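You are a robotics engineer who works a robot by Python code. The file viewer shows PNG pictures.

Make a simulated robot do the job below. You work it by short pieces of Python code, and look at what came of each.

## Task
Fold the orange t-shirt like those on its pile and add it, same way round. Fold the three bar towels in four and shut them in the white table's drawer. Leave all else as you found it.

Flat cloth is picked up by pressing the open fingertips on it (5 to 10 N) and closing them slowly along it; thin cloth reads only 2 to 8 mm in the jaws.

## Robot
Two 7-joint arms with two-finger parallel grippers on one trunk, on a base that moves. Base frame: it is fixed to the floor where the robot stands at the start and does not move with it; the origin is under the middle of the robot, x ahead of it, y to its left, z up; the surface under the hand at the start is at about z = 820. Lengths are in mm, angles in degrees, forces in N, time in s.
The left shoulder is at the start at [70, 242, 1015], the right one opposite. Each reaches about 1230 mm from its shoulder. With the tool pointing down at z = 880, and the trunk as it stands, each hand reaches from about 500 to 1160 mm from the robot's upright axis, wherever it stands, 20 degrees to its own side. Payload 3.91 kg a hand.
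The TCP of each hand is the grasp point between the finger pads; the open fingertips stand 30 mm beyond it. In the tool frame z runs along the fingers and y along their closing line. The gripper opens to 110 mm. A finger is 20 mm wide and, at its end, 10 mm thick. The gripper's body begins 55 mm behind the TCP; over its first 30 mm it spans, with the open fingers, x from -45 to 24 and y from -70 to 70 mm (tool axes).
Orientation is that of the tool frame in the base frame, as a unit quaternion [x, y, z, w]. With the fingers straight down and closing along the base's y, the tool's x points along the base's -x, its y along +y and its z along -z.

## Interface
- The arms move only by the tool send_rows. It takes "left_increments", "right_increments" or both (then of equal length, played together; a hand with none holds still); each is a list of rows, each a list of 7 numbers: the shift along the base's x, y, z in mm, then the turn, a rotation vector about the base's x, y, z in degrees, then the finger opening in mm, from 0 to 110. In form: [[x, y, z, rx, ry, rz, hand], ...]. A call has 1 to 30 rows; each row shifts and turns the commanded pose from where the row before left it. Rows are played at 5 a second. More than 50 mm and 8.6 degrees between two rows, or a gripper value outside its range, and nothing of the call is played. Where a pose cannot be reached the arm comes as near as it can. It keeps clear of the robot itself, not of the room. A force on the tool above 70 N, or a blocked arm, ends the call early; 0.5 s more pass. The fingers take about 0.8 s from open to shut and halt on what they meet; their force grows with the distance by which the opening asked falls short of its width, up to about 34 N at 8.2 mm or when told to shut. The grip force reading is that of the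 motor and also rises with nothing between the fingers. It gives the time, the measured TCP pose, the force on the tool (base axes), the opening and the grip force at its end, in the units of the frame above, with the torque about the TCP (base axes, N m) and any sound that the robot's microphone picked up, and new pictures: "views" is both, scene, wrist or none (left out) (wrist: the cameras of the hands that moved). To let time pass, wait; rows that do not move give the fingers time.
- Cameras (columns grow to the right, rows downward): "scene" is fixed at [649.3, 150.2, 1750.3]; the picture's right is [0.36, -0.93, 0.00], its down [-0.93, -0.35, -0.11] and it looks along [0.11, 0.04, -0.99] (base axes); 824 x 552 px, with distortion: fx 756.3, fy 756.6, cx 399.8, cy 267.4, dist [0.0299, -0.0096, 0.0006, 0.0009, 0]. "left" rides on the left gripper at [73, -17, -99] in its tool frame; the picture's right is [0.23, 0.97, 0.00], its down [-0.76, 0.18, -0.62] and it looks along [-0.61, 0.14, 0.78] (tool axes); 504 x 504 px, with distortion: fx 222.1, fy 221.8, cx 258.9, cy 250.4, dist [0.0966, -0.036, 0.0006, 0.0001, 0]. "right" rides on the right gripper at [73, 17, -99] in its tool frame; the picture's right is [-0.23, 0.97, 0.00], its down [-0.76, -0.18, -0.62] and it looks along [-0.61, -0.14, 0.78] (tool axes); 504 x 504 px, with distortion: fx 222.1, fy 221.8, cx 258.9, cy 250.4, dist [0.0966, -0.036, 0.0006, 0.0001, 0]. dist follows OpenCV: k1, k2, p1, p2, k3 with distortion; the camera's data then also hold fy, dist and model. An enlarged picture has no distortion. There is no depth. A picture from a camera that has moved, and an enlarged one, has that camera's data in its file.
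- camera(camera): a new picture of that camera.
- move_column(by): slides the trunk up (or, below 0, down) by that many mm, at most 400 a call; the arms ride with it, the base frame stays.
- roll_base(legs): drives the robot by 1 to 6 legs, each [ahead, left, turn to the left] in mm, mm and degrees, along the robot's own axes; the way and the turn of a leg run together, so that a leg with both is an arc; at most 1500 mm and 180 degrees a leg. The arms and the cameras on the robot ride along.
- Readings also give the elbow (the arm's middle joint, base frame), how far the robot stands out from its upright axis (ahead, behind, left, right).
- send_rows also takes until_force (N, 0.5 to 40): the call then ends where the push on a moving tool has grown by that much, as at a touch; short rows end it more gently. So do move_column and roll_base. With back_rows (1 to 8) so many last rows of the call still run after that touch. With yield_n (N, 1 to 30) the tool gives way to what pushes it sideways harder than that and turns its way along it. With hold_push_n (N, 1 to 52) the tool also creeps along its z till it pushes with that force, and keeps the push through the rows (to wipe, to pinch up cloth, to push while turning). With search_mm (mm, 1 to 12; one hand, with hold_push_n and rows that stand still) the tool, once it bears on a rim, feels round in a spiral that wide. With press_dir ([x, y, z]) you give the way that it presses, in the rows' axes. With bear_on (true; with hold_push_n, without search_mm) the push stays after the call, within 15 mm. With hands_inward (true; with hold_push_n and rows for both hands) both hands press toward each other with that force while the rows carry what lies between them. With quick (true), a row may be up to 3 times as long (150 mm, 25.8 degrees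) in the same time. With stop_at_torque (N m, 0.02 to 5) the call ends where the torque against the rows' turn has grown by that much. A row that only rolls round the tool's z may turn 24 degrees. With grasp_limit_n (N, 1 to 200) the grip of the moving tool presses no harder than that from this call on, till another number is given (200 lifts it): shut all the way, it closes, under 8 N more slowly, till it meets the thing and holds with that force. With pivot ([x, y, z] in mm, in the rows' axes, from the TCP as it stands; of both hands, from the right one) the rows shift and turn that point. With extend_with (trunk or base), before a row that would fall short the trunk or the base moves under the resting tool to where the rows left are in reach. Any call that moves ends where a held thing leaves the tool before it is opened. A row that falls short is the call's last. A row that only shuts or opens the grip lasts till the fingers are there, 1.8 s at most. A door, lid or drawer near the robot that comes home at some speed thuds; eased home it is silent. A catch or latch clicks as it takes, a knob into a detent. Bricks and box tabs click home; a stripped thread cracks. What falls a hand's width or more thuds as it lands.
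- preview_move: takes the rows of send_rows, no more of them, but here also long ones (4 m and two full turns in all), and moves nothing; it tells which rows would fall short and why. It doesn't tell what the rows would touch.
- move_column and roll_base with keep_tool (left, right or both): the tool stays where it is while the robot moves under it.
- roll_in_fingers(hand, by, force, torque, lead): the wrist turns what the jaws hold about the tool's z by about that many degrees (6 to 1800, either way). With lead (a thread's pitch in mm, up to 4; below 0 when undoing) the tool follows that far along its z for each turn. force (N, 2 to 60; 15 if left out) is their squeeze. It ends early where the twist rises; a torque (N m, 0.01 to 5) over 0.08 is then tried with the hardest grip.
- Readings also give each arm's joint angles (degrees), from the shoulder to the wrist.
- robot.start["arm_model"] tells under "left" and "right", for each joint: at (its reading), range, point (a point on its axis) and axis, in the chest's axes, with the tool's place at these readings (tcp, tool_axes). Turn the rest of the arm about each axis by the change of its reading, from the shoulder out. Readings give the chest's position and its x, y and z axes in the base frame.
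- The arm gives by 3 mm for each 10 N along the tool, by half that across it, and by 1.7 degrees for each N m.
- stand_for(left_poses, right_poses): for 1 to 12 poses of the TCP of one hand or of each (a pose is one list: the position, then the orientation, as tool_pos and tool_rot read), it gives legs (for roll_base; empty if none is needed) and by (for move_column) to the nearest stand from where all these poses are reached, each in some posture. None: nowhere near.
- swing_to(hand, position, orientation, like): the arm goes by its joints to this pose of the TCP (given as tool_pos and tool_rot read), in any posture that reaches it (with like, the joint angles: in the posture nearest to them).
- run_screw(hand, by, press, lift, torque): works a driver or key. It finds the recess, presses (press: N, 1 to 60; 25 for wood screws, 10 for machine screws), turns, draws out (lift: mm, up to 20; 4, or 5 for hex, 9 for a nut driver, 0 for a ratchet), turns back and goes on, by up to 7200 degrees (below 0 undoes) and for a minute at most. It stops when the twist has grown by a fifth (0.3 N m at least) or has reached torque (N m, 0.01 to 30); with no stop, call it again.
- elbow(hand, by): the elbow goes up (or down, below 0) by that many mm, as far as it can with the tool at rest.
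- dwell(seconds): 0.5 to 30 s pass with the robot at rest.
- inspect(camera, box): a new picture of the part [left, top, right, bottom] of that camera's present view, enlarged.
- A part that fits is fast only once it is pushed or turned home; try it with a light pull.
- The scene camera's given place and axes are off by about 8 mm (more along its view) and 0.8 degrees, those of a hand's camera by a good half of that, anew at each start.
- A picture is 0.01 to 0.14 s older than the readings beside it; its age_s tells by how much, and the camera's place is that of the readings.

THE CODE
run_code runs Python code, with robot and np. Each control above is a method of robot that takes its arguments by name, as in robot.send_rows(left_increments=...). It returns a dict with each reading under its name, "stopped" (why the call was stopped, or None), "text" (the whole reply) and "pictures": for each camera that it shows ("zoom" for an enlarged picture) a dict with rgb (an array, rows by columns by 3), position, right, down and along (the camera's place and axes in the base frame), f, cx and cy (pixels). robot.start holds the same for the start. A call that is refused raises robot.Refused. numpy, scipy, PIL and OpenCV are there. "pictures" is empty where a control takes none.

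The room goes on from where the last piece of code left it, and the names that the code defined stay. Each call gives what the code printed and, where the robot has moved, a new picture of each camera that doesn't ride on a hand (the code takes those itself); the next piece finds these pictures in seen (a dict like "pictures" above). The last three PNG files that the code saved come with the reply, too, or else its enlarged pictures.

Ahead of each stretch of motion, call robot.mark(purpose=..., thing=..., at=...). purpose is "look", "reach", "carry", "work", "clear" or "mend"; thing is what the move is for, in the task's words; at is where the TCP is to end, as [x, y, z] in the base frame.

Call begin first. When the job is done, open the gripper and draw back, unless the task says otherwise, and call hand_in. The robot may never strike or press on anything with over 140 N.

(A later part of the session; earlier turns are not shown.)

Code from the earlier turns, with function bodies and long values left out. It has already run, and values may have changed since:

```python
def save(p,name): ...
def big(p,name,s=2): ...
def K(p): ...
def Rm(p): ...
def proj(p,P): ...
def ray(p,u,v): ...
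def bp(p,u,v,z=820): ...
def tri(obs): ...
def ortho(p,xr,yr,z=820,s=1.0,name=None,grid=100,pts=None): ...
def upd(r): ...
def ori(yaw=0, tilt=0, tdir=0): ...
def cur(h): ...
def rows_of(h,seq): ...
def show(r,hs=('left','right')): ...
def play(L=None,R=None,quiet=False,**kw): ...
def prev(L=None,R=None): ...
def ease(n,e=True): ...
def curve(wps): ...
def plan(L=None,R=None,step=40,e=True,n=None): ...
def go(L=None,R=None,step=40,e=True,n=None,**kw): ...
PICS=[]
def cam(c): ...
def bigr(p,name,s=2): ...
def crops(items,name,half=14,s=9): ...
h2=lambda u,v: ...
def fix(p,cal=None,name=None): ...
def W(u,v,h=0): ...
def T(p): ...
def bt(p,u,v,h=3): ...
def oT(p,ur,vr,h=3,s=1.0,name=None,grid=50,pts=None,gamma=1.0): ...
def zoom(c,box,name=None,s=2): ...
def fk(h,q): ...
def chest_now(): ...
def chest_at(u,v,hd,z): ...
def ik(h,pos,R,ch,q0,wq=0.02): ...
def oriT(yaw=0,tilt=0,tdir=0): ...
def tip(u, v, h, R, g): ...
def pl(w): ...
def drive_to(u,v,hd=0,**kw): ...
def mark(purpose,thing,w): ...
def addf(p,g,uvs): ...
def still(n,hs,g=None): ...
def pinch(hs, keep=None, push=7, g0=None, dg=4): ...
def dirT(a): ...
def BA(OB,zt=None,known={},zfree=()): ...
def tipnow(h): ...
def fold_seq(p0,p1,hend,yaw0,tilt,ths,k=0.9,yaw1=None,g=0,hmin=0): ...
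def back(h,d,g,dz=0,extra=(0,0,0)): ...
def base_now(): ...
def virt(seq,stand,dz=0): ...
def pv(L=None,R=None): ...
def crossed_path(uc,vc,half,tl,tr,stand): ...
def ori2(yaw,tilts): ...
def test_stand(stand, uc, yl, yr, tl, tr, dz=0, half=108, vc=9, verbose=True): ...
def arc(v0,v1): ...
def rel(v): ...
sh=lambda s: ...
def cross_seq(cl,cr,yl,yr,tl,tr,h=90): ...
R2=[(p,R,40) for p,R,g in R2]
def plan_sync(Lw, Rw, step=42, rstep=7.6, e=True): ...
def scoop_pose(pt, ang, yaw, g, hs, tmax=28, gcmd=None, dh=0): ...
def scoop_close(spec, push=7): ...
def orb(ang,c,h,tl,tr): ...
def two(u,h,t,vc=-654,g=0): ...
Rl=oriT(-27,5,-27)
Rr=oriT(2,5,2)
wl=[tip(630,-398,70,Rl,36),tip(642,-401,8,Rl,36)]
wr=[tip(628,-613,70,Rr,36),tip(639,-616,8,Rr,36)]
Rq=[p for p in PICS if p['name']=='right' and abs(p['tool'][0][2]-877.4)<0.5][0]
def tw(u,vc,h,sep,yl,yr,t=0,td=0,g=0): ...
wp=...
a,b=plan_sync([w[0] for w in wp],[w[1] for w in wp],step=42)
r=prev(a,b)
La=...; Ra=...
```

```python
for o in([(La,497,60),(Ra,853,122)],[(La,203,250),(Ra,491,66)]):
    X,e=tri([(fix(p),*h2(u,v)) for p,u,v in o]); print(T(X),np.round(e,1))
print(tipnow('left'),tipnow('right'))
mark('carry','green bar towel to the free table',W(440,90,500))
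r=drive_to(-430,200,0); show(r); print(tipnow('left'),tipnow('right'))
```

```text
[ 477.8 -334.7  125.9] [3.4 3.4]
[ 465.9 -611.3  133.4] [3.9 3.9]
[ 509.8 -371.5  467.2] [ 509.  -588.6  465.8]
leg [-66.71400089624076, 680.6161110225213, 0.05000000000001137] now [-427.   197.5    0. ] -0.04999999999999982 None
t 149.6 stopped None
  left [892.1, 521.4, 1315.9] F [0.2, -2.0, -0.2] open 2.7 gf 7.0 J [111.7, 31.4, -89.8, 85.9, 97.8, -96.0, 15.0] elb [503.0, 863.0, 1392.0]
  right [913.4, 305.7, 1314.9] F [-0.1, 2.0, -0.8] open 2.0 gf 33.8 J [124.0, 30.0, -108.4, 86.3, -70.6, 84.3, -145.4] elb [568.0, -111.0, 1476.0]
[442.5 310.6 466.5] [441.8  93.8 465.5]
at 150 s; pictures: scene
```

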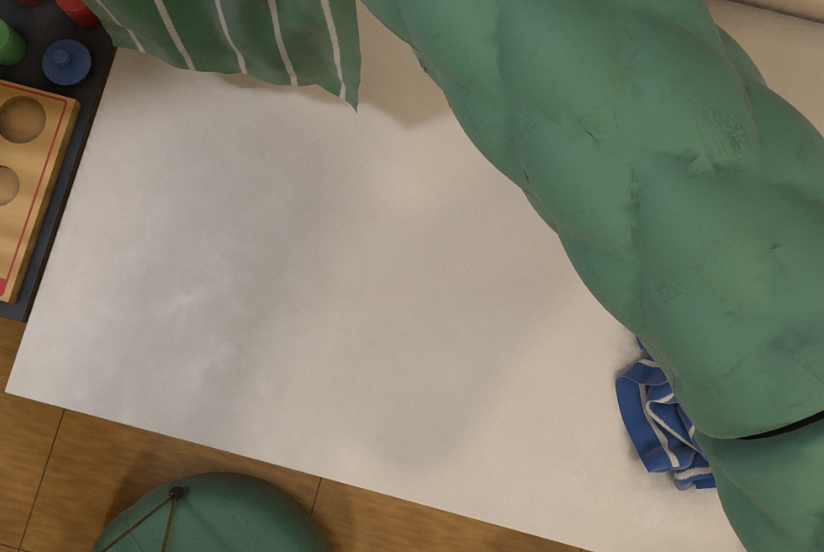

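```python
wp=[tw(540,203,400,212,-40,18,12),tw(600,205,348,212,-40,18,12),tw(560,205,326,212,-40,18,12),tw(500,205,305,212,-40,18,12),tw(410,205,248,212,-40,18,12),tw(300,205,160,212,-40,18,12),tw(215,205,95,212,-40,18,12)]
a,b=plan_sync([w[0] for w in wp],[w[1] for w in wp],step=32)
r=prev(a,b)
if 'every row' in r['text']:
    mark('work','green bar towel: spread flat',b[-1])
    play(a,b)
    S3=cam('scene'); oT(S3,(0,650),(-150,450),s=1.6,h=2,name='o1.png'); La=cam('left');Ra=cam('right'); big(La,'L.png'); big(Ra,'R.png')
```

```text
PREVIEW every row is in reach
t 156.3 stopped None
  left [665.0, 496.0, 944.3] F [0.3, -0.5, 0.0] open 2.7 gf 7.1 J [93.0, 43.9, -103.1, 125.8, 72.6, -78.5, 44.1] elb [461.0, 957.0, 1228.0]
  right [686.9, 284.8, 944.2] F [0.4, 0.0, -0.3] open 2.0 gf 33.6 J [110.4, 37.2, -123.1, 125.6, -102.0, 63.3, -108.2] elb [594.0, -171.0, 1352.0]
  >> left joints allow a turn about the tool's z of: [220.0, -130.0] | right joints allow a turn about the tool's z of: [290.0, -60.0]
at 156 s; pictures: scene, o1.png, L.png, R.png
```

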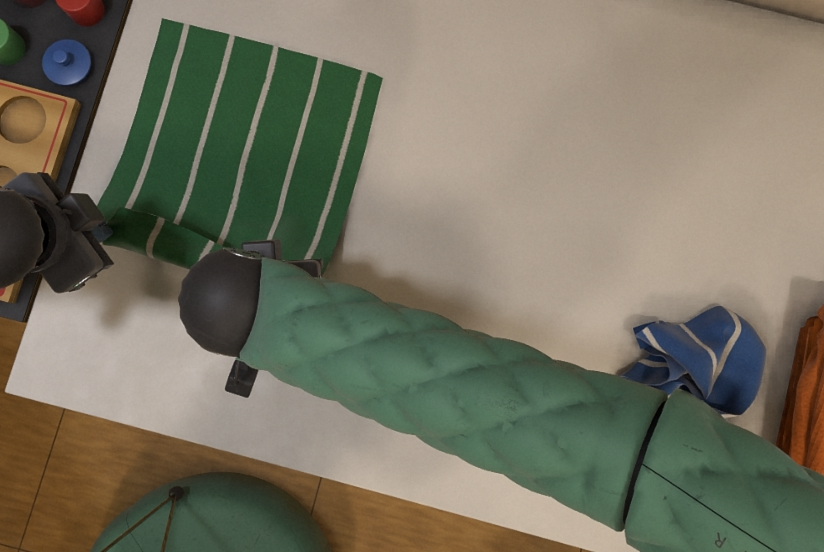

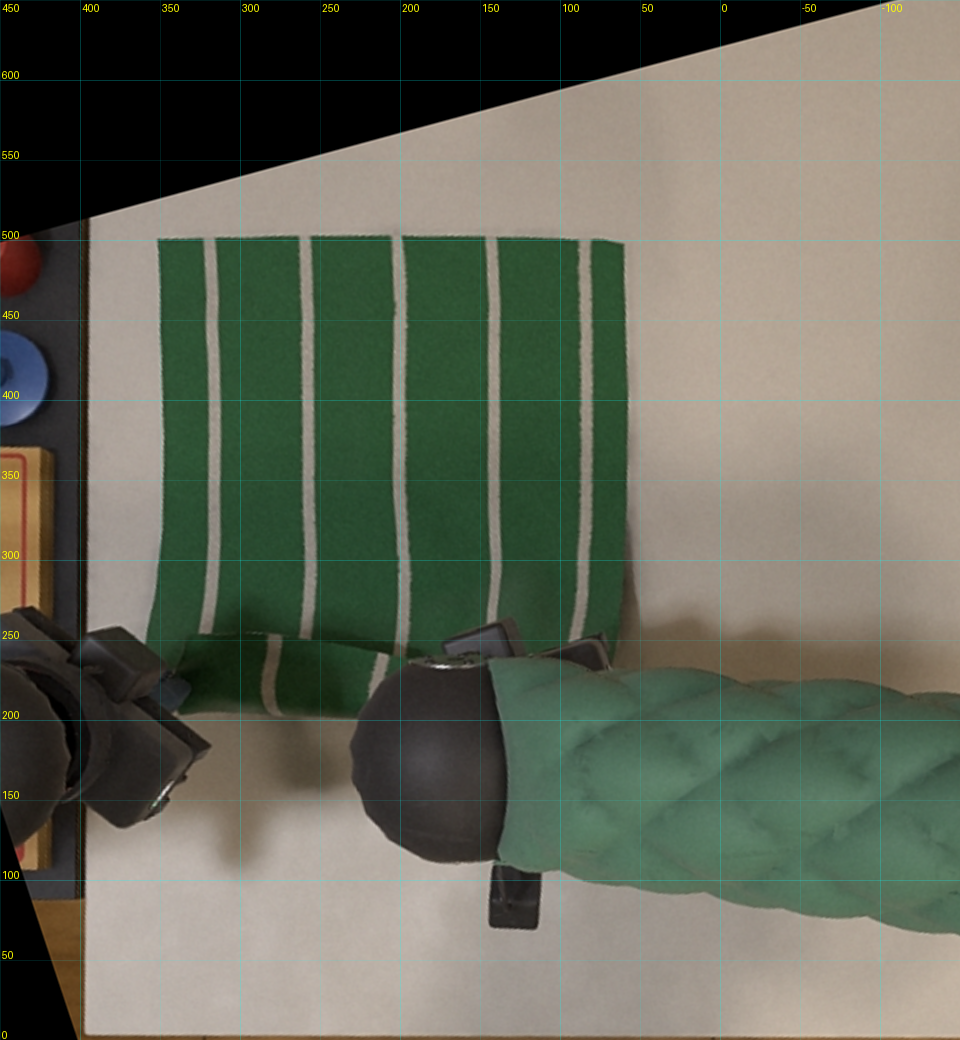

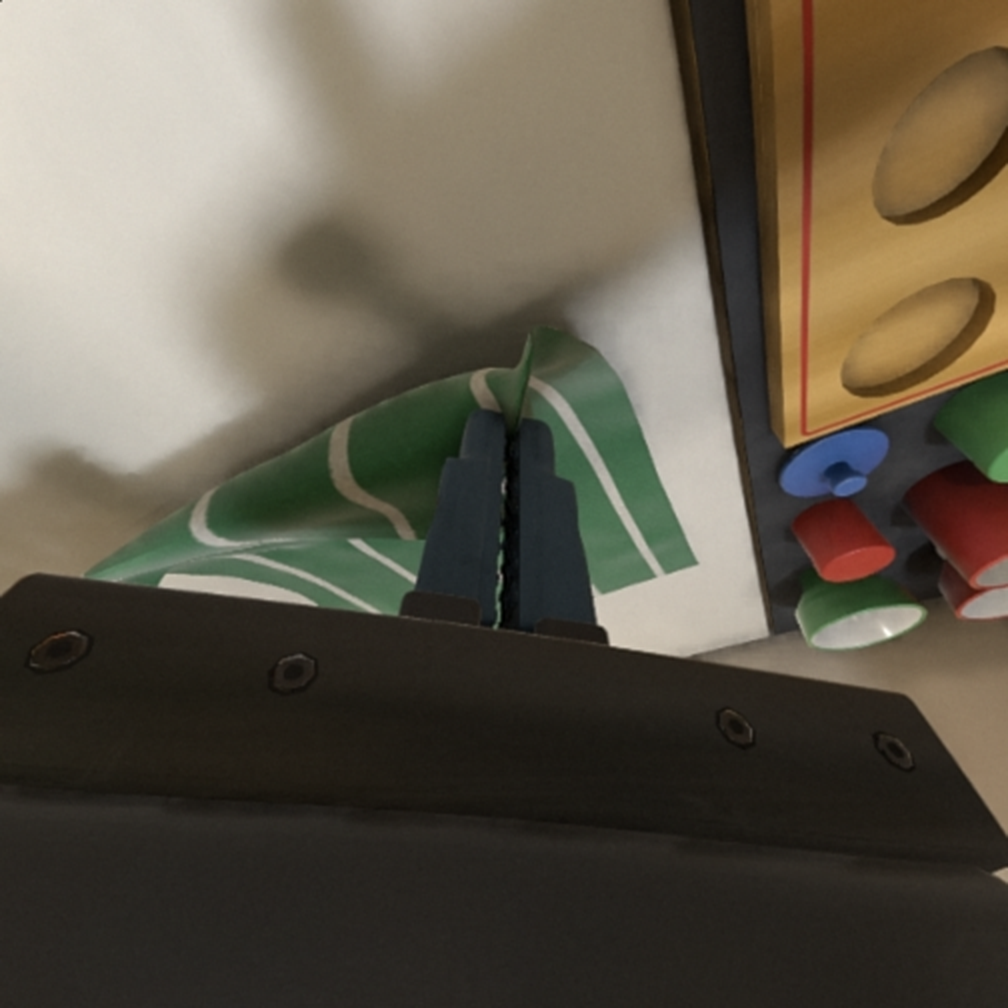

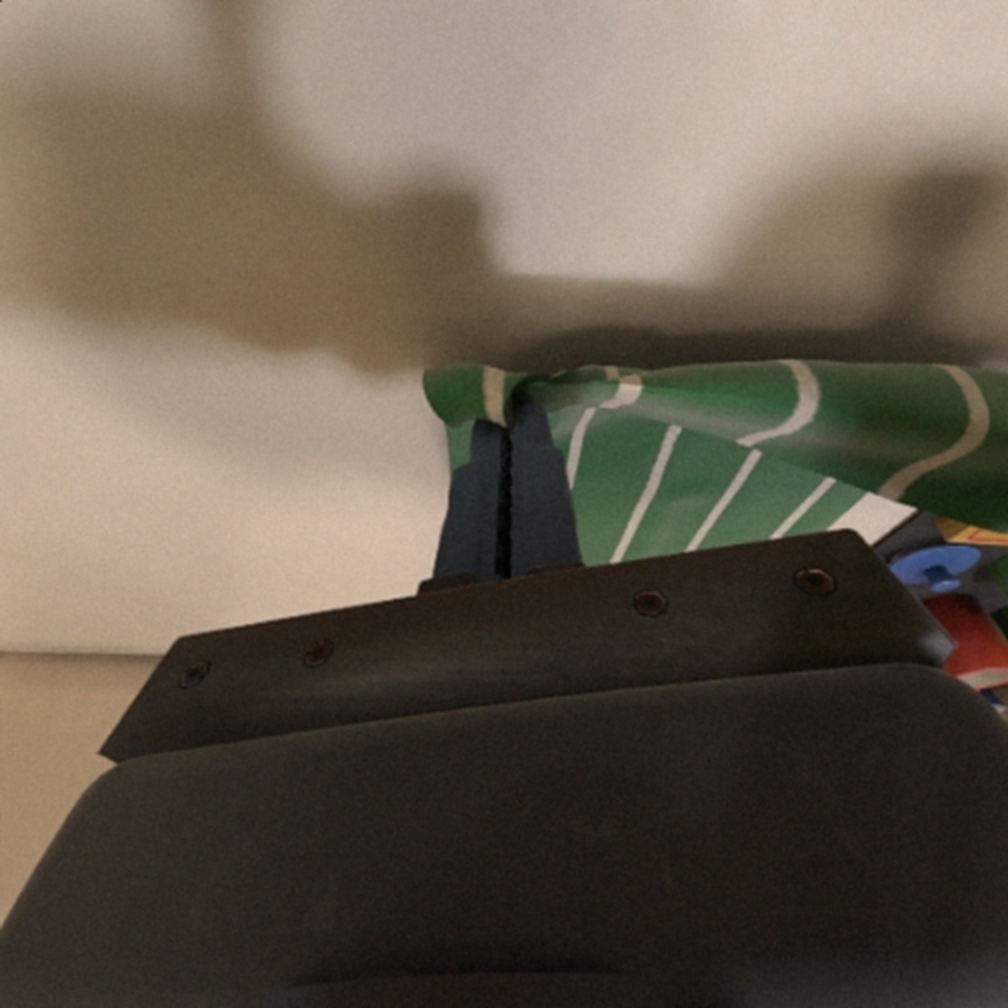

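```python
def tw2(ul,ur,vl,vr,h,yl,yr,t=0,td=0,g=0): return tip(ul,vl,h,oriT(yl,t,td),g),tip(ur,vr,h,oriT(yr,t,td),g)
wp=[tw2(262,262,312,100,125,-40,18,15),tw2(318,319,313,100,136,-40,18,19),tw2(380,382,314,100,104,-40,18,23),tw2(438,442,314,100,52,-40,18,27),tw2(466,471,314,100,15,-40,18,28)]
a,b=plan_sync([w[0] for w in wp],[w[1] for w in wp],step=30)
r=prev(a,b)
if 'every row' in r['text']:
    mark('work','green bar towel: first fold',b[-1])
    play(a,b)
    S3=cam('scene'); oT(S3,(200,650),(-50,450),s=2,h=3,name='o1.png'); La=cam('left');Ra=cam('right'); big(La,'L.png'); big(Ra,'R.png')
```

```text
PREVIEW every row is in reach
t 159.4 stopped None
  left [906.8, 526.0, 861.9] F [0.2, -0.5, 0.2] open 2.7 gf 7.3 J [86.9, 35.3, -104.6, 97.3, 56.5, -62.9, 33.8] elb [514.0, 897.0, 1179.0]
  right [933.8, 314.2, 861.6] F [0.1, -0.1, 0.0] open 2.0 gf 34.1 J [100.2, 28.3, -123.8, 96.0, -116.0, 51.5, -116.0] elb [644.0, -92.0, 1281.0]
  >> left joints allow a turn about the tool's z of: [220.0, -210.0] | right joints allow a turn about the tool's z of: [340.0, -60.0]
at 159 s; pictures: scene, o1.png, L.png, R.png
```

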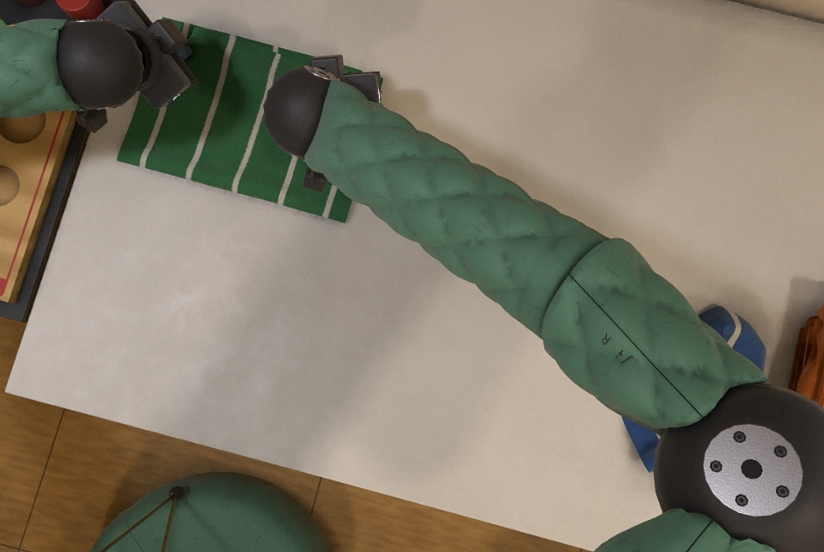

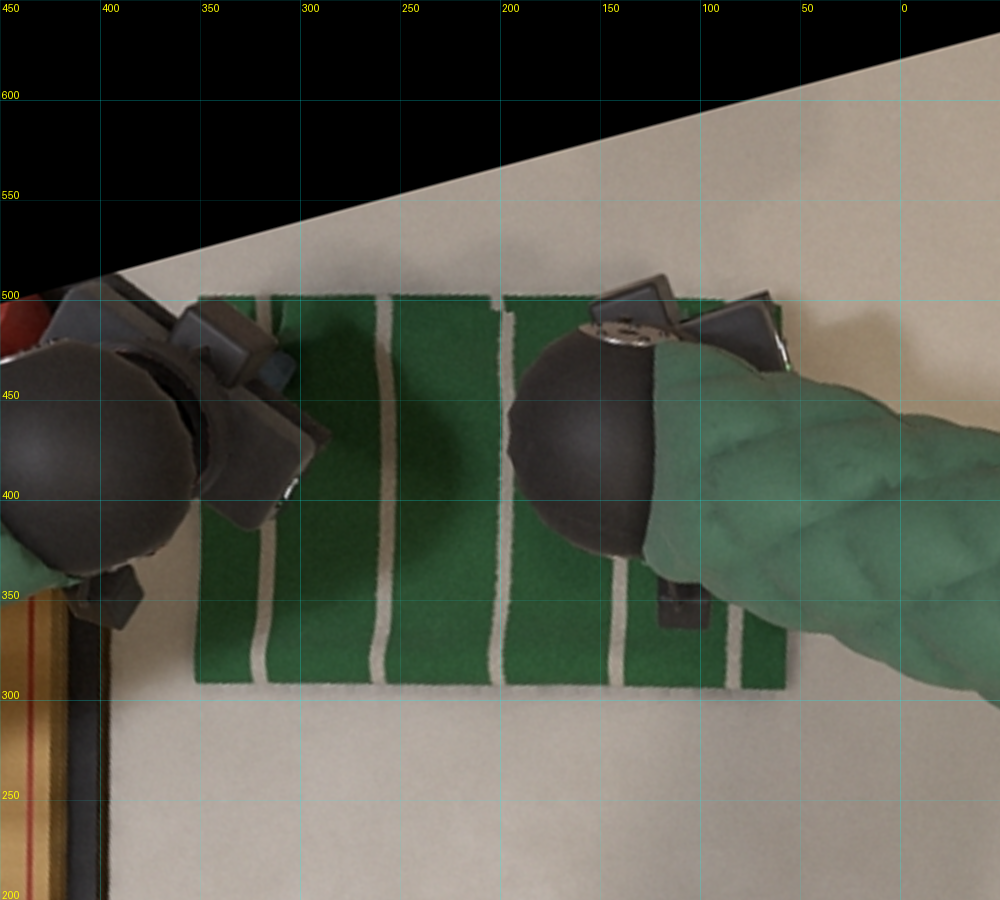

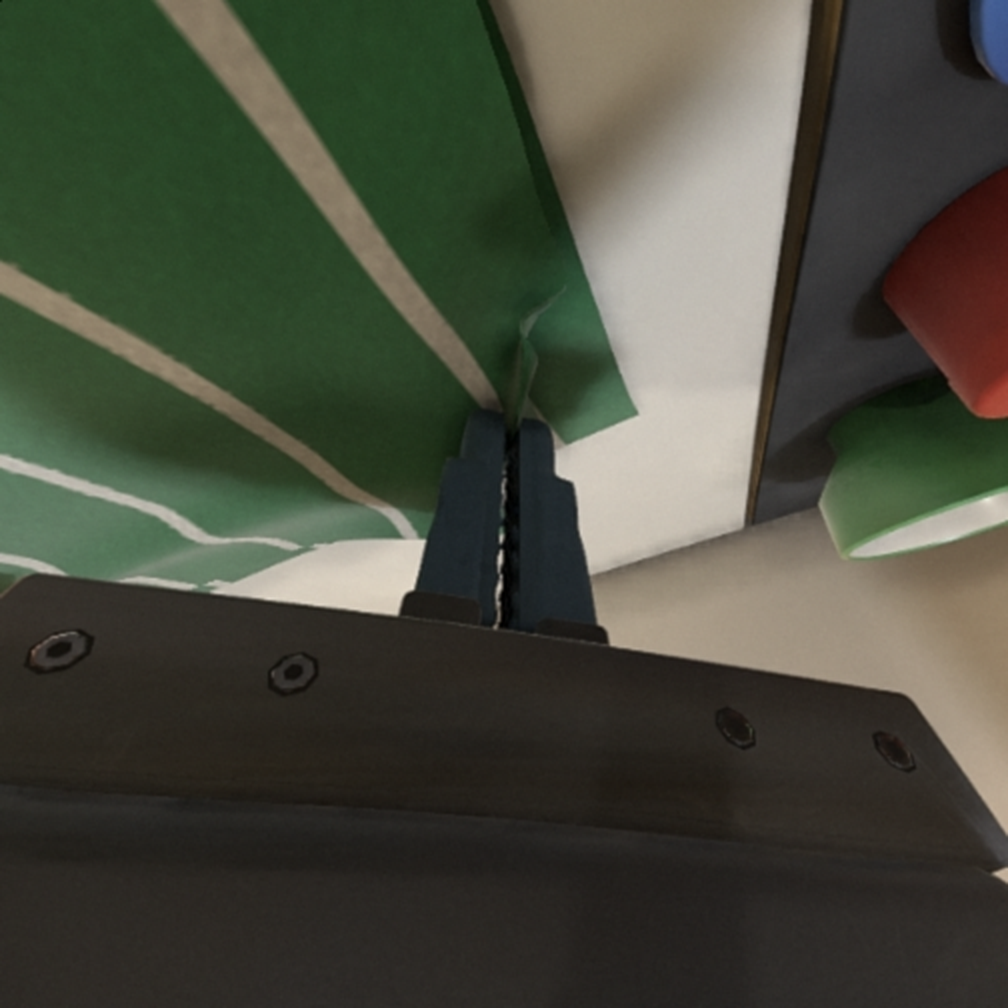

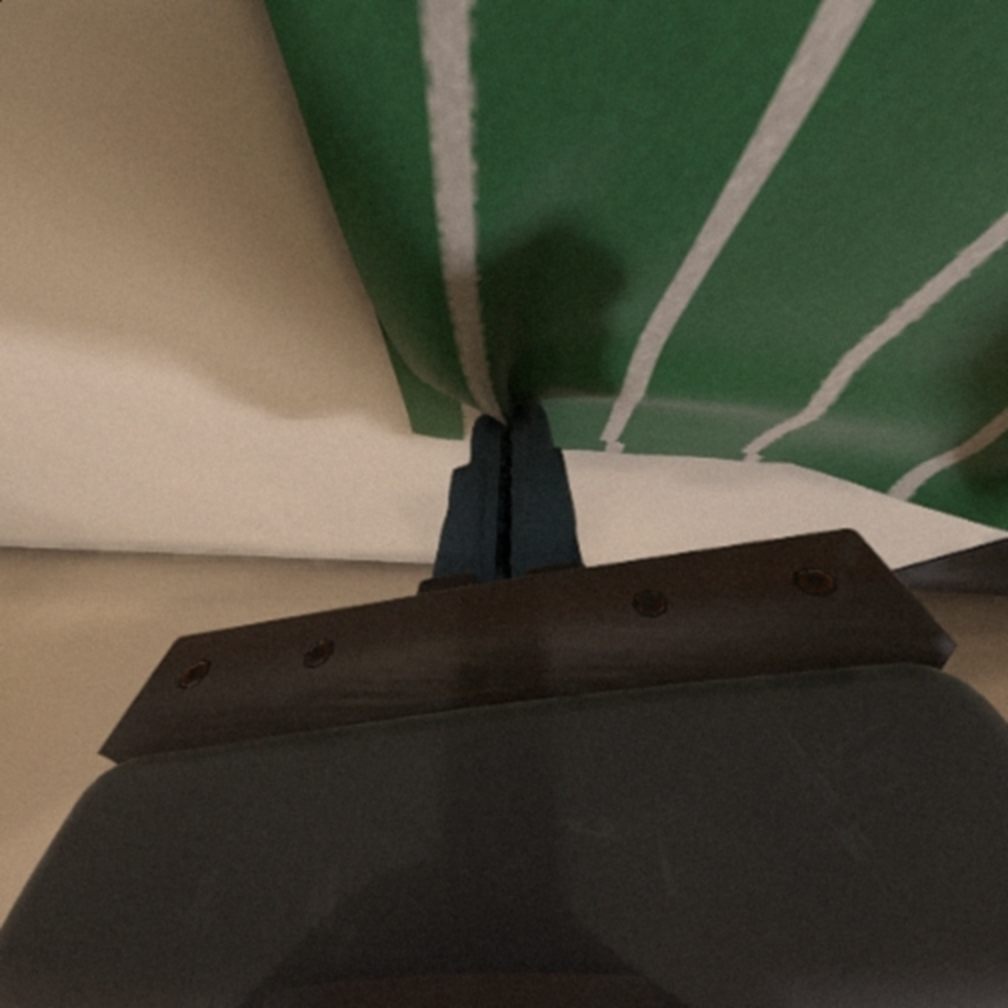

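```python
def release_seq(h,out_dir,gs=(10,18,26,34),dz=(-3,-2,0,2),up=(8,22)):
    p,R,_=cur(h); s=[]
    for g,z in zip(gs,dz): s.append((p+out_dir*g/2+[0,0,z],R,g))
    for z in up: s.append((s[len(gs)-1][0]+[0,0,z],R,gs[-1]))
    return s
mark('clear','green bar towel',cur('right')[0]+[0,0,30])
play(release_seq('left',dirT(50)),release_seq('right',dirT(-72)),quiet=True)
def fold2_test(near,far,v0,v1,un,uf,tilt,yaw_n=0,yaw_f=0):
    ths=180*ease(10); S={}
    for h,u,yw in((near,un,yaw_n),(far,uf,yaw_f)):
        S[h]=[tip(u,v0,70,oriT(yw),34),tip(u,v0,3,oriT(yw),34)]+fold_seq((u,v0+15,3),(u,v1),16,yw,tilt,ths)
    return sh(pv(S['left'],S['right']))
print(fold2_test('left','right',80,315,322,487,35)); print(fold2_test('right','left',80,315,322,487,35))
S3=cam('scene'); oT(S3,(200,650),(-50,450),s=2,h=3,name='o1.png'); La=cam('left');Ra=cam('right'); big(La,'L.png'); big(Ra,'R.png')
```

```text
every row is in reach
every row is in reach
at 161 s; pictures: scene, o1.png, L.png, R.png
```

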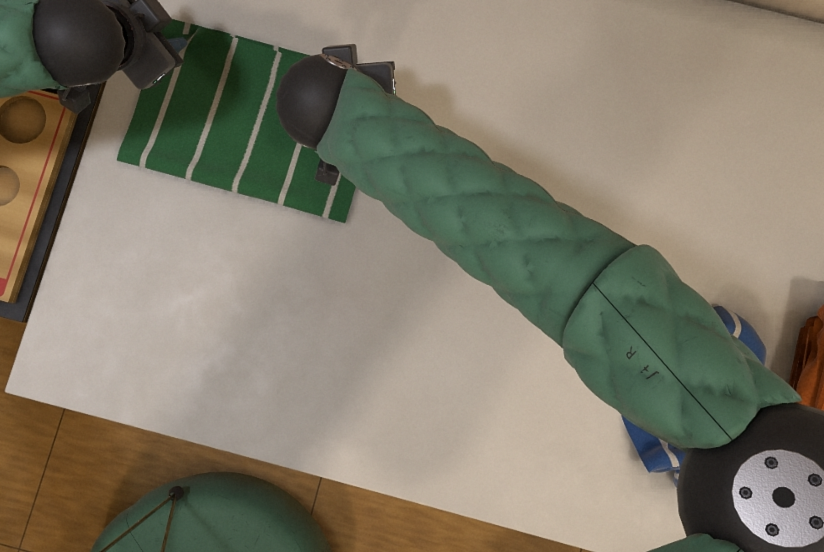

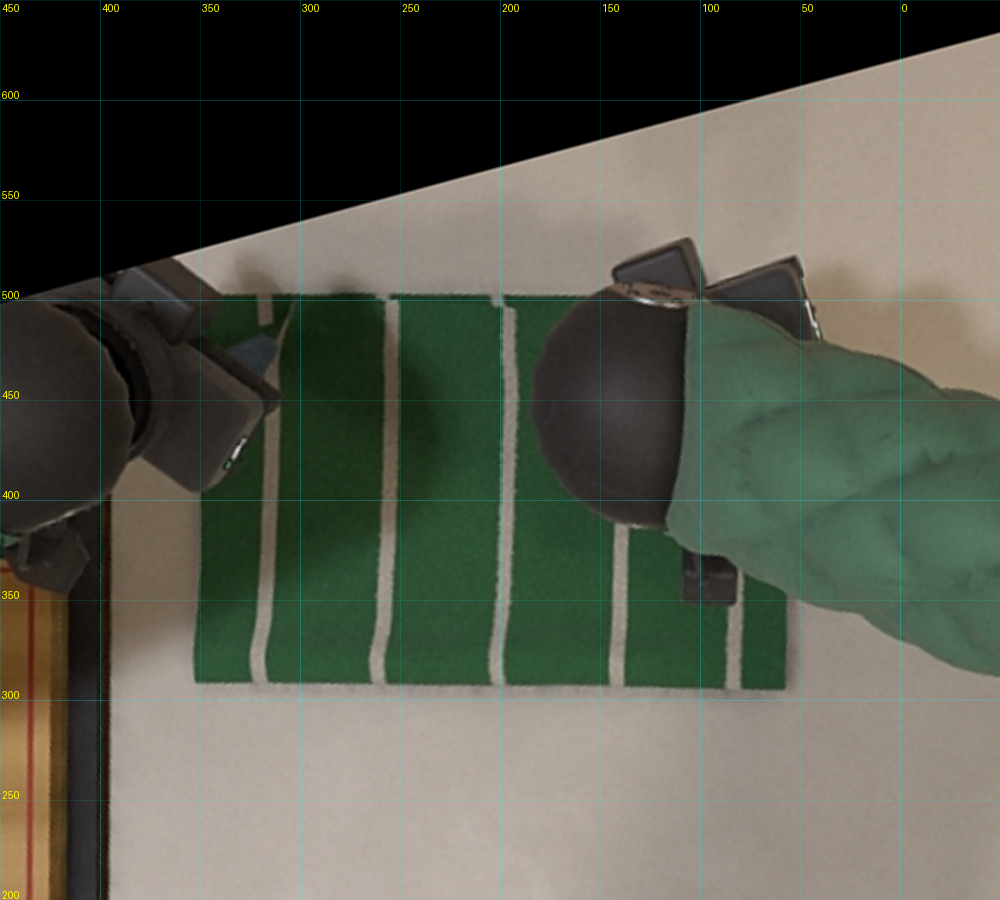

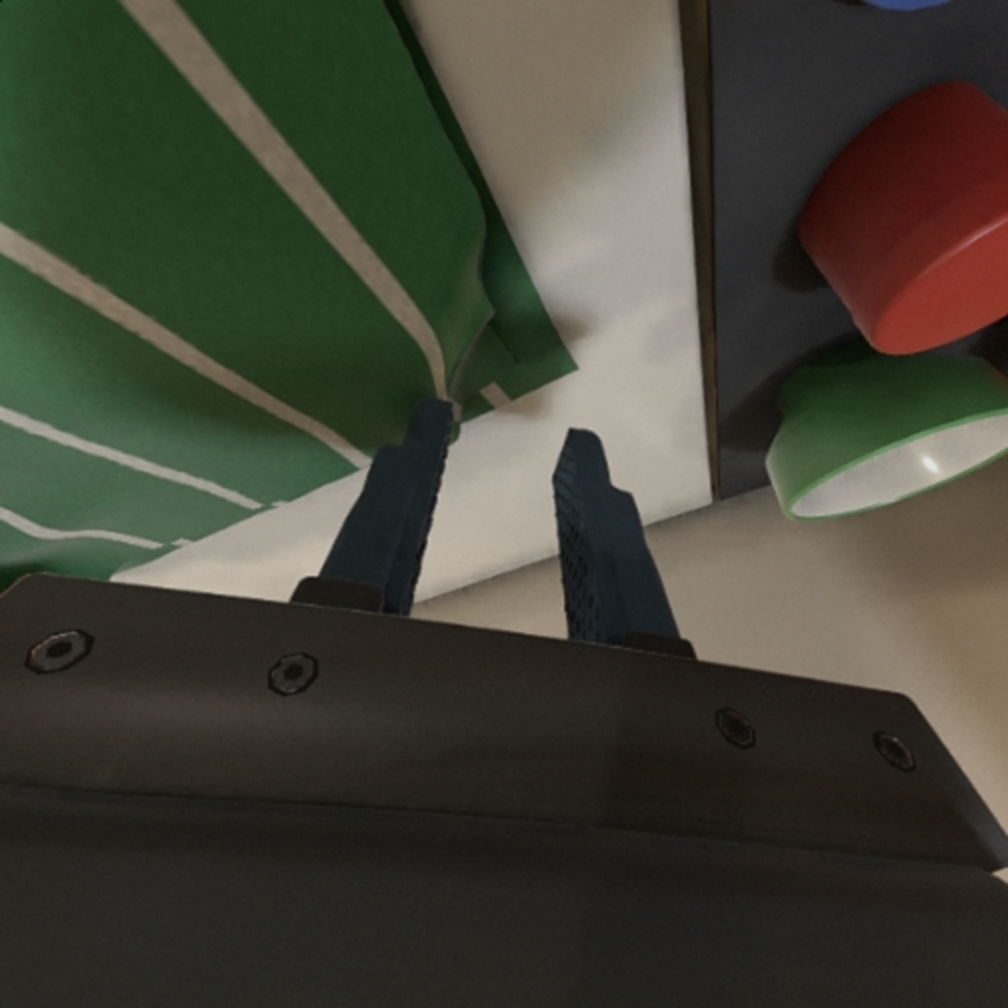

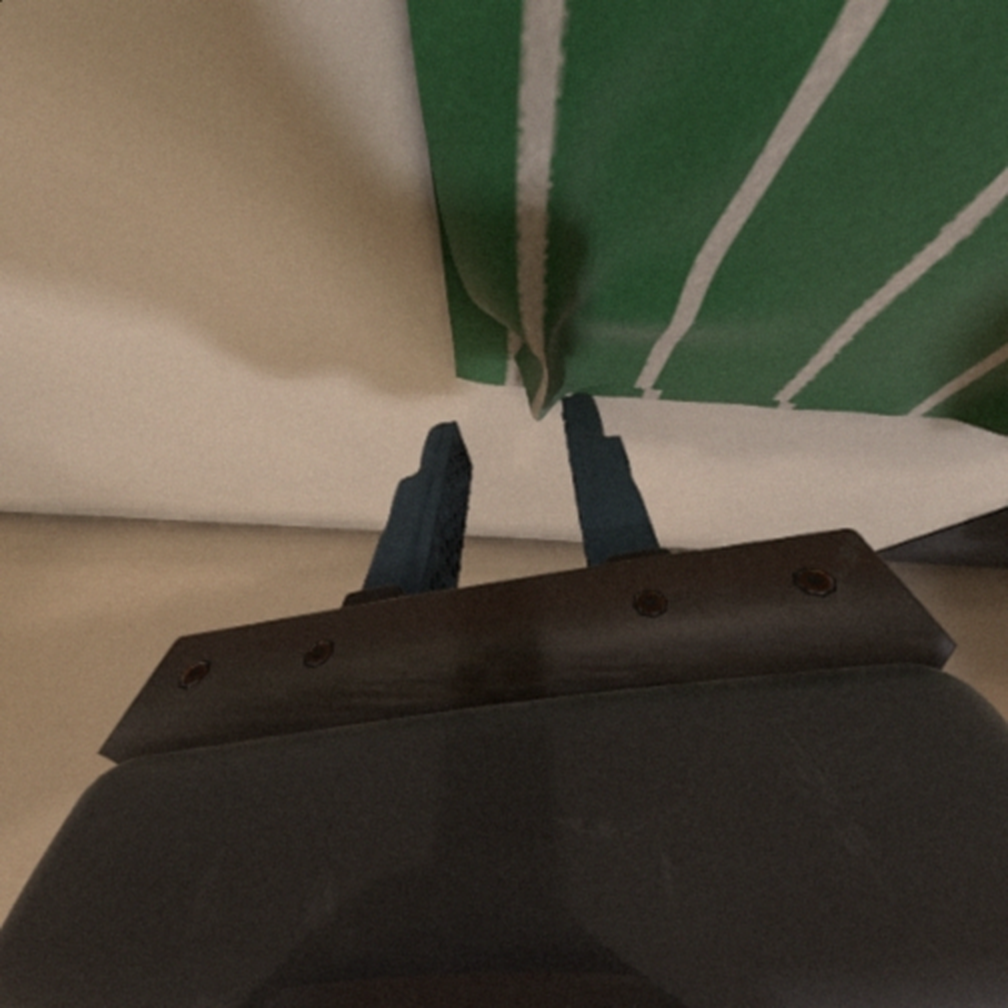

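```python
z1=zoom('left',[180,100,310,230],'z1.png'); z2=zoom('right',[200,100,330,230],'z2.png'); z3=zoom('scene',[120,0,270,100],'z3.png',1.4)
```

```text
at 161 s; pictures: z1.png, z2.png, z3.png
```

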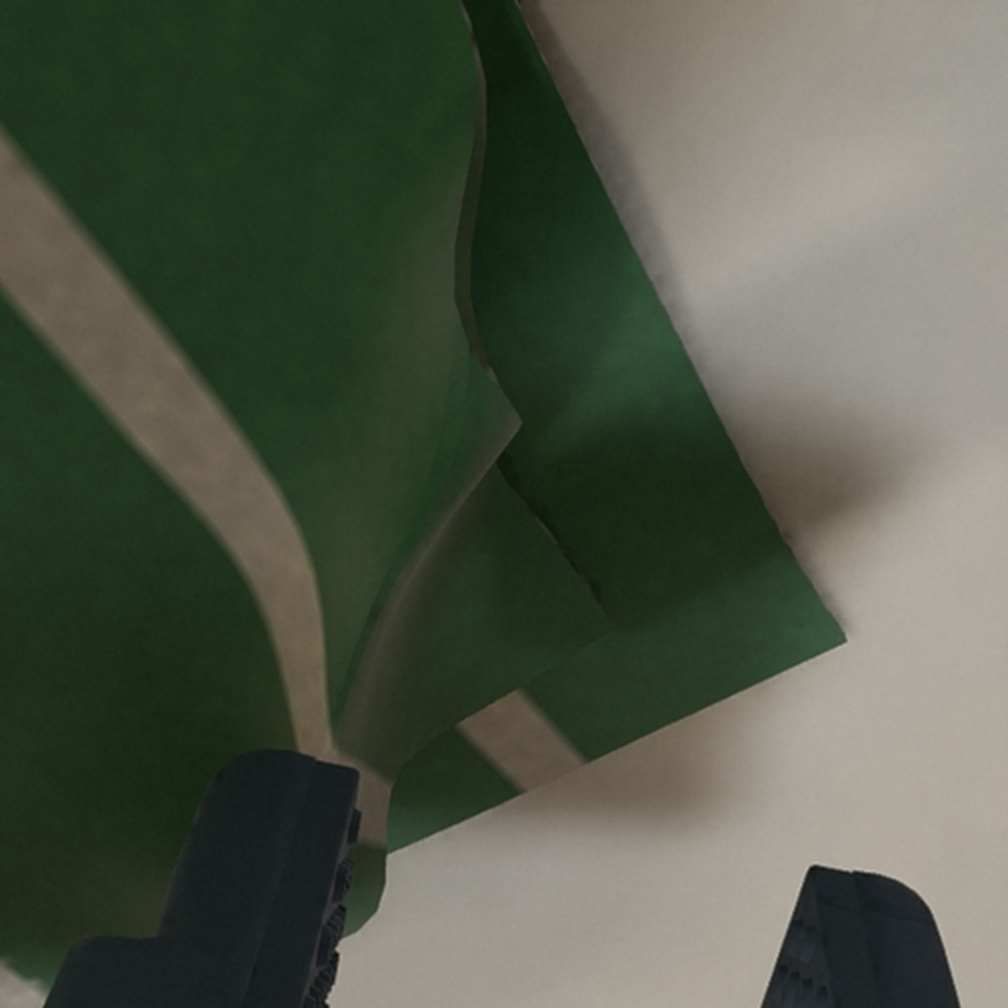

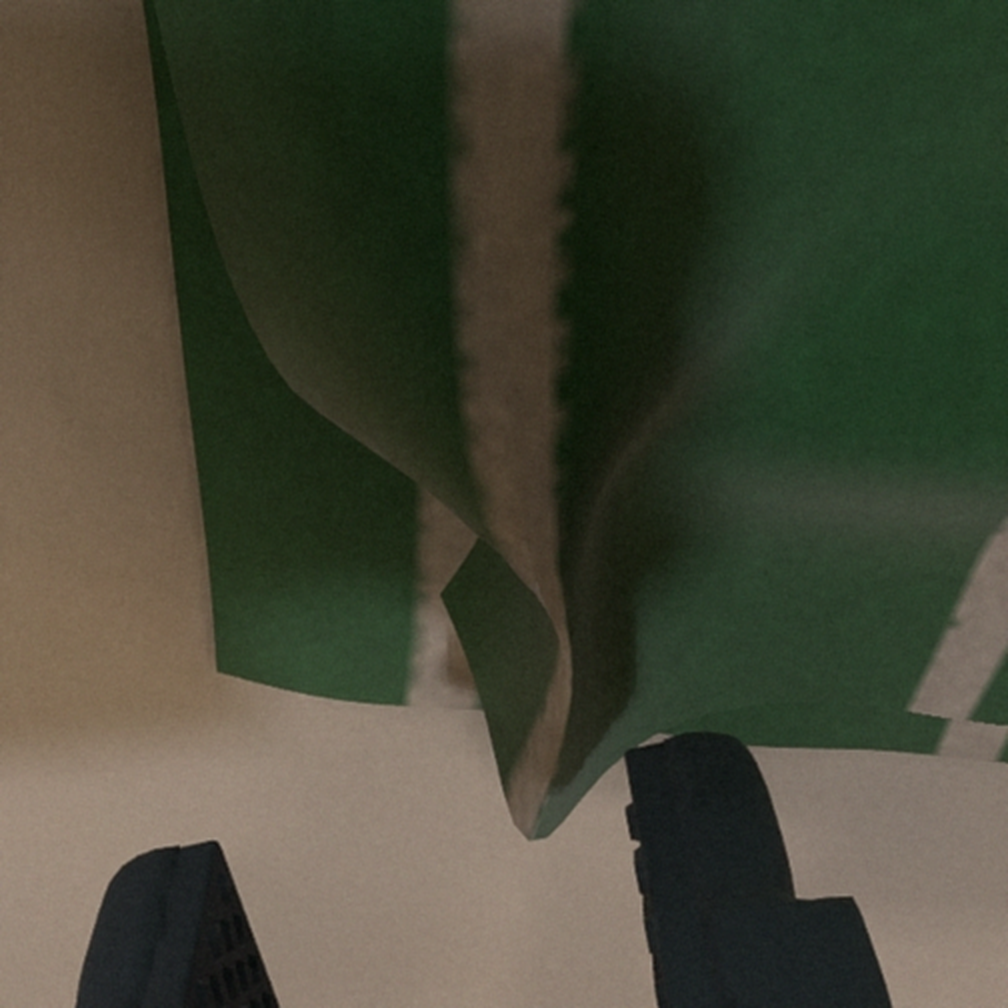

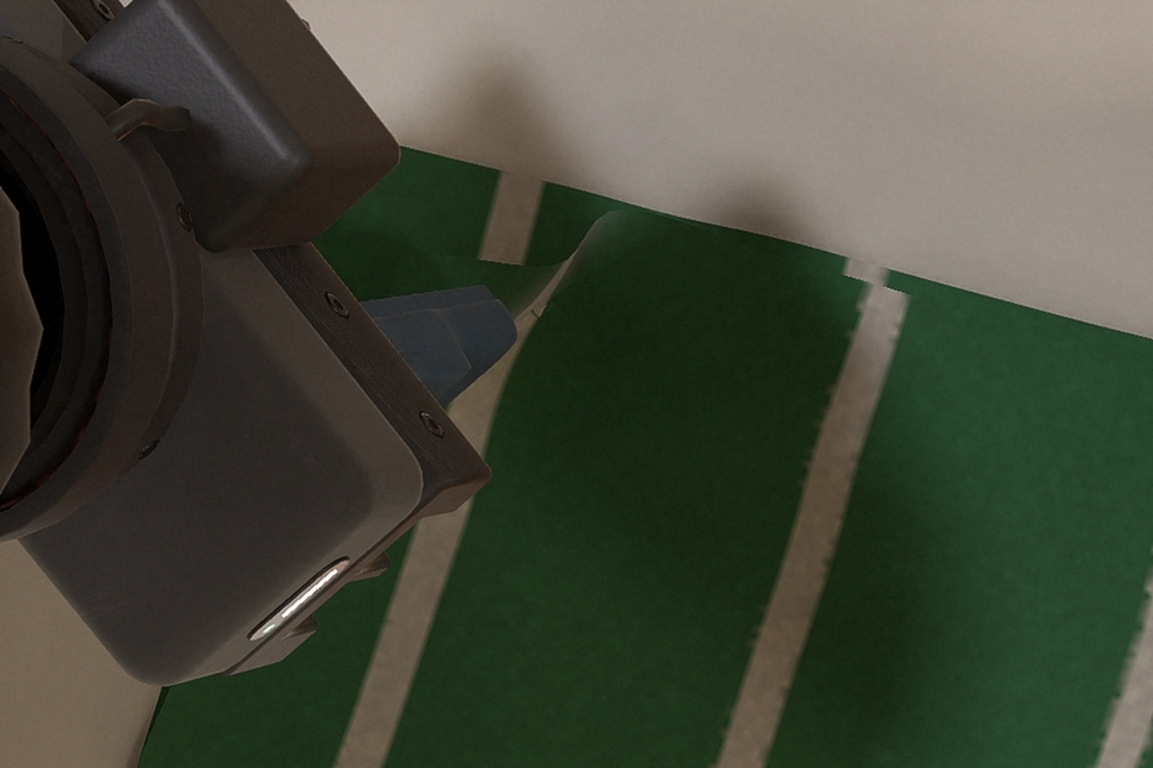

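```python
print(tipnow('left'),tipnow('right'))
def stroke(c,ang,yaw,h,d,g=34,n=4):
    e=np.array([np.cos(np.radians(ang)),np.sin(np.radians(ang))]); c=np.array(c,float)
    return [tip(*(c+e*d*k/n),h,oriT(yaw),g) for k in range(n+1)]
sl=stroke((482,319),50,-40,4.6,48); sr=stroke((484,90),-85,5,4.6,54)
a,b=plan_sync([tip(482,319,20,oriT(-40,3),34),sl[0]],[tip(484,90,20,oriT(5,3),34),sr[0]],e=False,step=20)
a+=sl[1:]+[(sl[-1][0]+[0,0,25],sl[-1][1],34),(sl[-1][0]+[0,0,55],sl[-1][1],34)]; b+=sr[1:]+[(sr[-1][0]+[0,0,25],sr[-1][1],34),(sr[-1][0]+[0,0,55],sr[-1][1],34)]
mark('work','green bar towel: smooth the corners',sr[-1])
play(a,b)
z1=zoom('left',[120,20,350,250],'z1.png'); z2=zoom('right',[170,20,400,250],'z2.png'); S3=cam('scene'); oT(S3,(200,650),(-50,450),s=2,h=3,name='o1.png')
```

```text
[476.4 327.1  38.8] [477.1  84.8  39.5]
t 164.4 stopped None
  left [963.2, 573.6, 910.3] F [0.3, -0.2, -0.2] open 33.5 gf 0.0 J [88.8, 29.8, -99.2, 75.1, 91.0, -79.7, 5.1] elb [545.0, 854.0, 1196.0]
  right [970.7, 252.9, 909.7] F [-0.2, 0.0, -0.4] open 33.9 gf 0.0 J [99.5, 29.4, -117.0, 80.1, -77.9, 69.4, -138.2] elb [642.0, -100.0, 1275.9]
  >> left joints allow a turn about the tool's z of: [170.0, -170.0] | right joints allow a turn about the tool's z of: [320.0, -30.0]
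at 164 s; pictures: scene, z1.png, z2.png, o1.png
```

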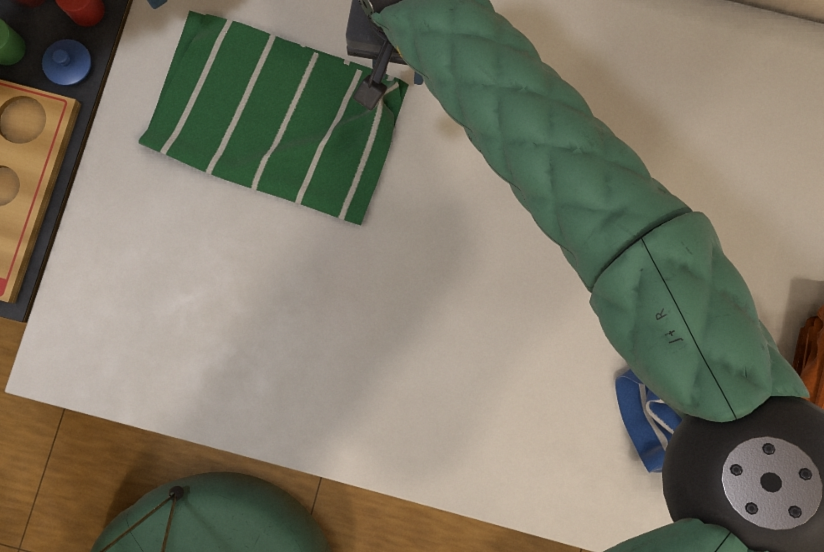

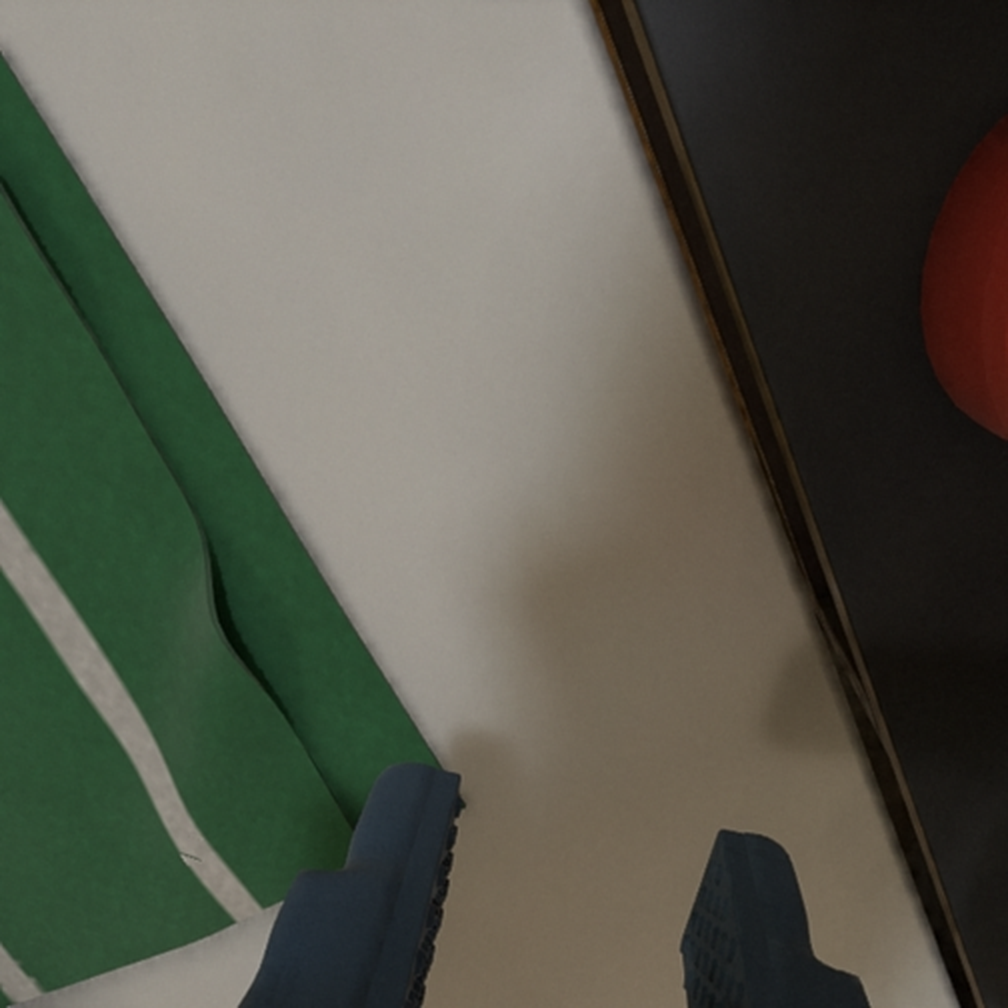

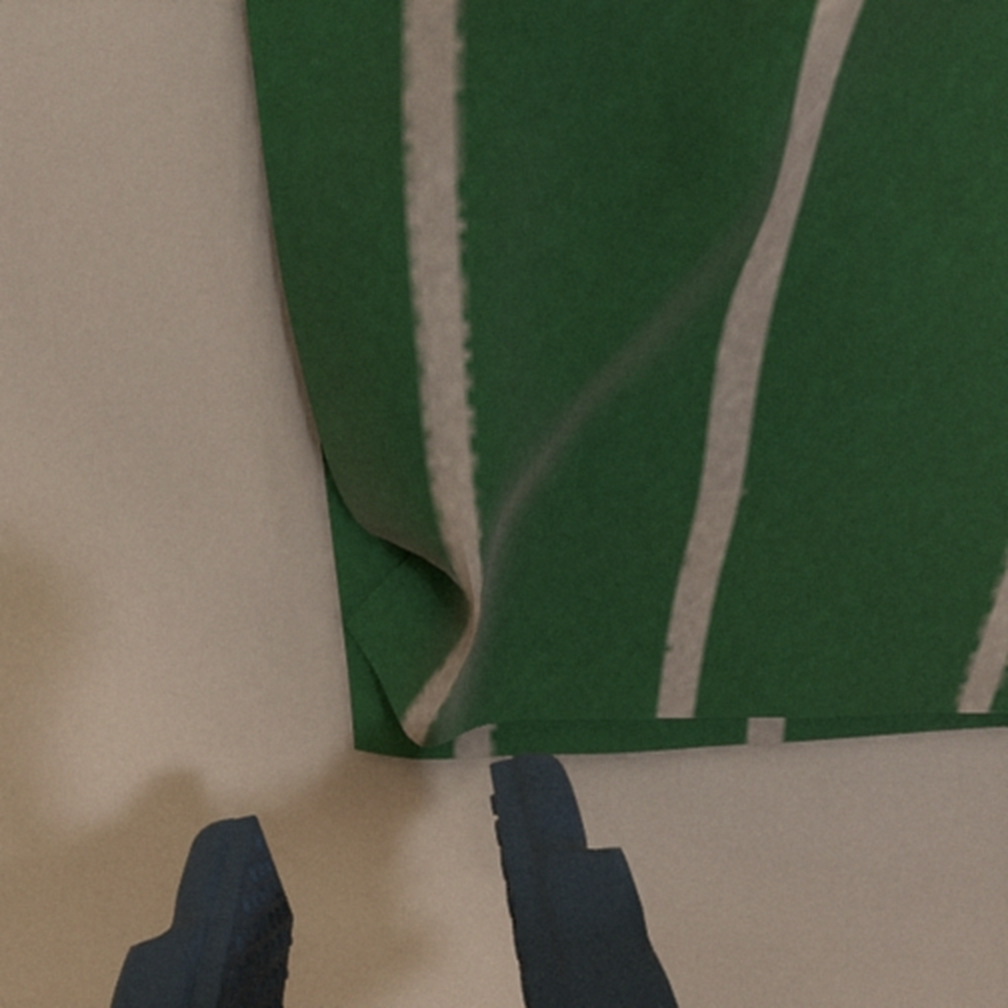

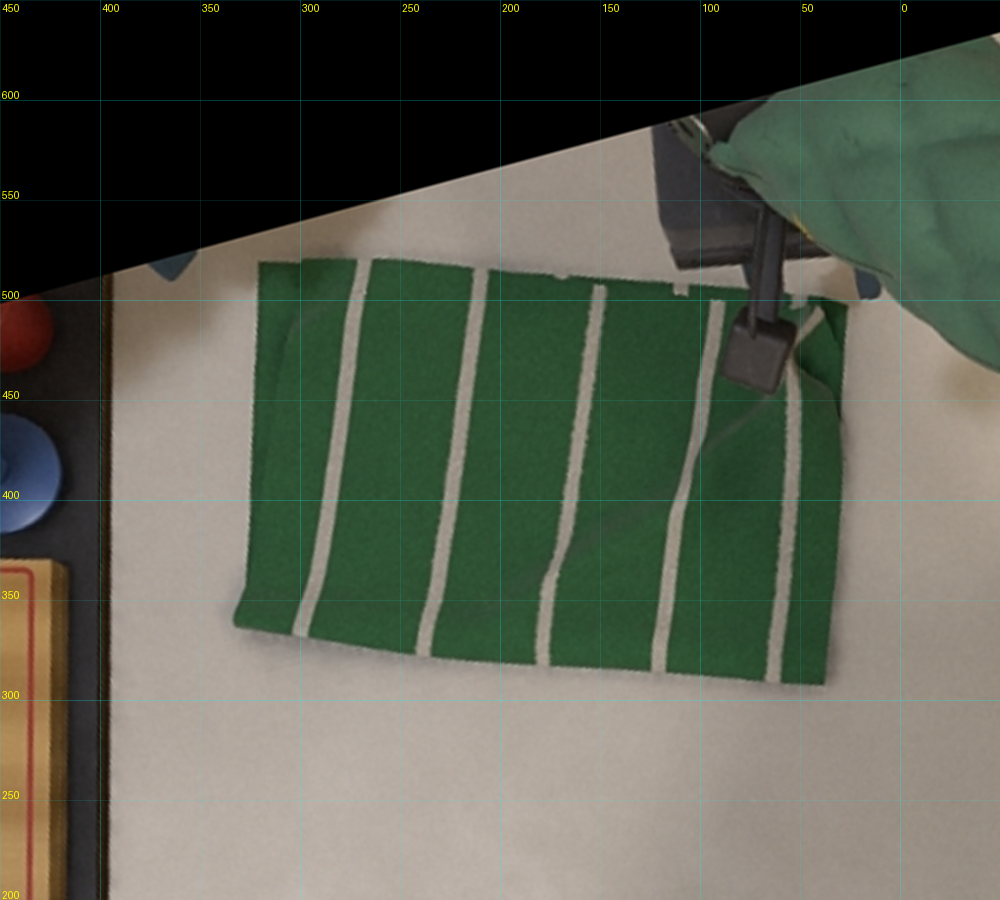

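```python
print(bt(z2,*h2(355,748),2),bt(z2,*h2(325,460),2),bt(z2,*h2(260,110),2))
pn=(326,37+5+17); pf=(481,28+5+17)
Rn=oriT(-4); Rf=oriT(-4)
a,b=plan_sync([tip(400,200,90,oriT(-22),34),tip(330,70,45,Rn,34),tip(*pn,10,Rn,34)],[tip(485,42,62,oriT(2),34),tip(481,50,40,Rf,34),tip(*pf,10,Rf,34)],step=38)
ths=180*ease(12)
r=prev(a+fold_seq((pn[0],pn[1]+15,3),(350,295),18,-4,40,ths),b+fold_seq((pf[0],pf[1]+15,3),(500,285),18,-4,40,ths))
if 'every row' in r['text']:
    mark('reach','green bar towel, right edge',b[-1])
    play(a,b,quiet=True)
    r=upd(robot.send_rows(**still(5,('left','right')),hold_push_n=7)); print(tipnow('left'),tipnow('right'))
    mark('work','green bar towel: pinch right edge',b[-1])
    pinch(('left','right'),keep={'left':dirT(86),'right':dirT(86)})
    z1=zoom('left',[150,110,370,330],'z1.png'); z2=zoom('right',[150,110,370,330],'z2.png')
    print(tipnow('left'),tipnow('right')); S3=cam('scene'); oT(S3,(200,650),(-50,450),s=2,h=3,name='o1.png')
```

```text
[499.1  26.5   2. ] [446.   30.1   2. ] [400.5  29.2   2. ]
PREVIEW every row is in reach
[326.9  59.2   2.8] [482.1  50.6   2.4]
t 171.2 stopped None
  left [808.1, 273.7, 853.0] F [0.7, -1.3, 5.0] open 0.0 gf 26.7 J [85.0, 14.3, -101.5, 90.1, 84.4, -77.3, 72.6] elb [602.0, 721.0, 1165.0]
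  right [963.3, 281.3, 852.4] F [-0.5, -0.9, 6.9] open 5.9 gf 6.6 J [95.6, 26.2, -118.3, 78.1, -79.6, 65.1, -127.0] elb [654.0, -71.0, 1250.0]
  >> left joints allow a turn about the tool's z of: [240.0, -100.0] | right joints allow a turn about the tool's z of: [310.0, -40.0]
[327.8  72.8   3. ] [483.2  64.6   2.4]
at 171 s; pictures: scene, z1.png, z2.png, o1.png
```

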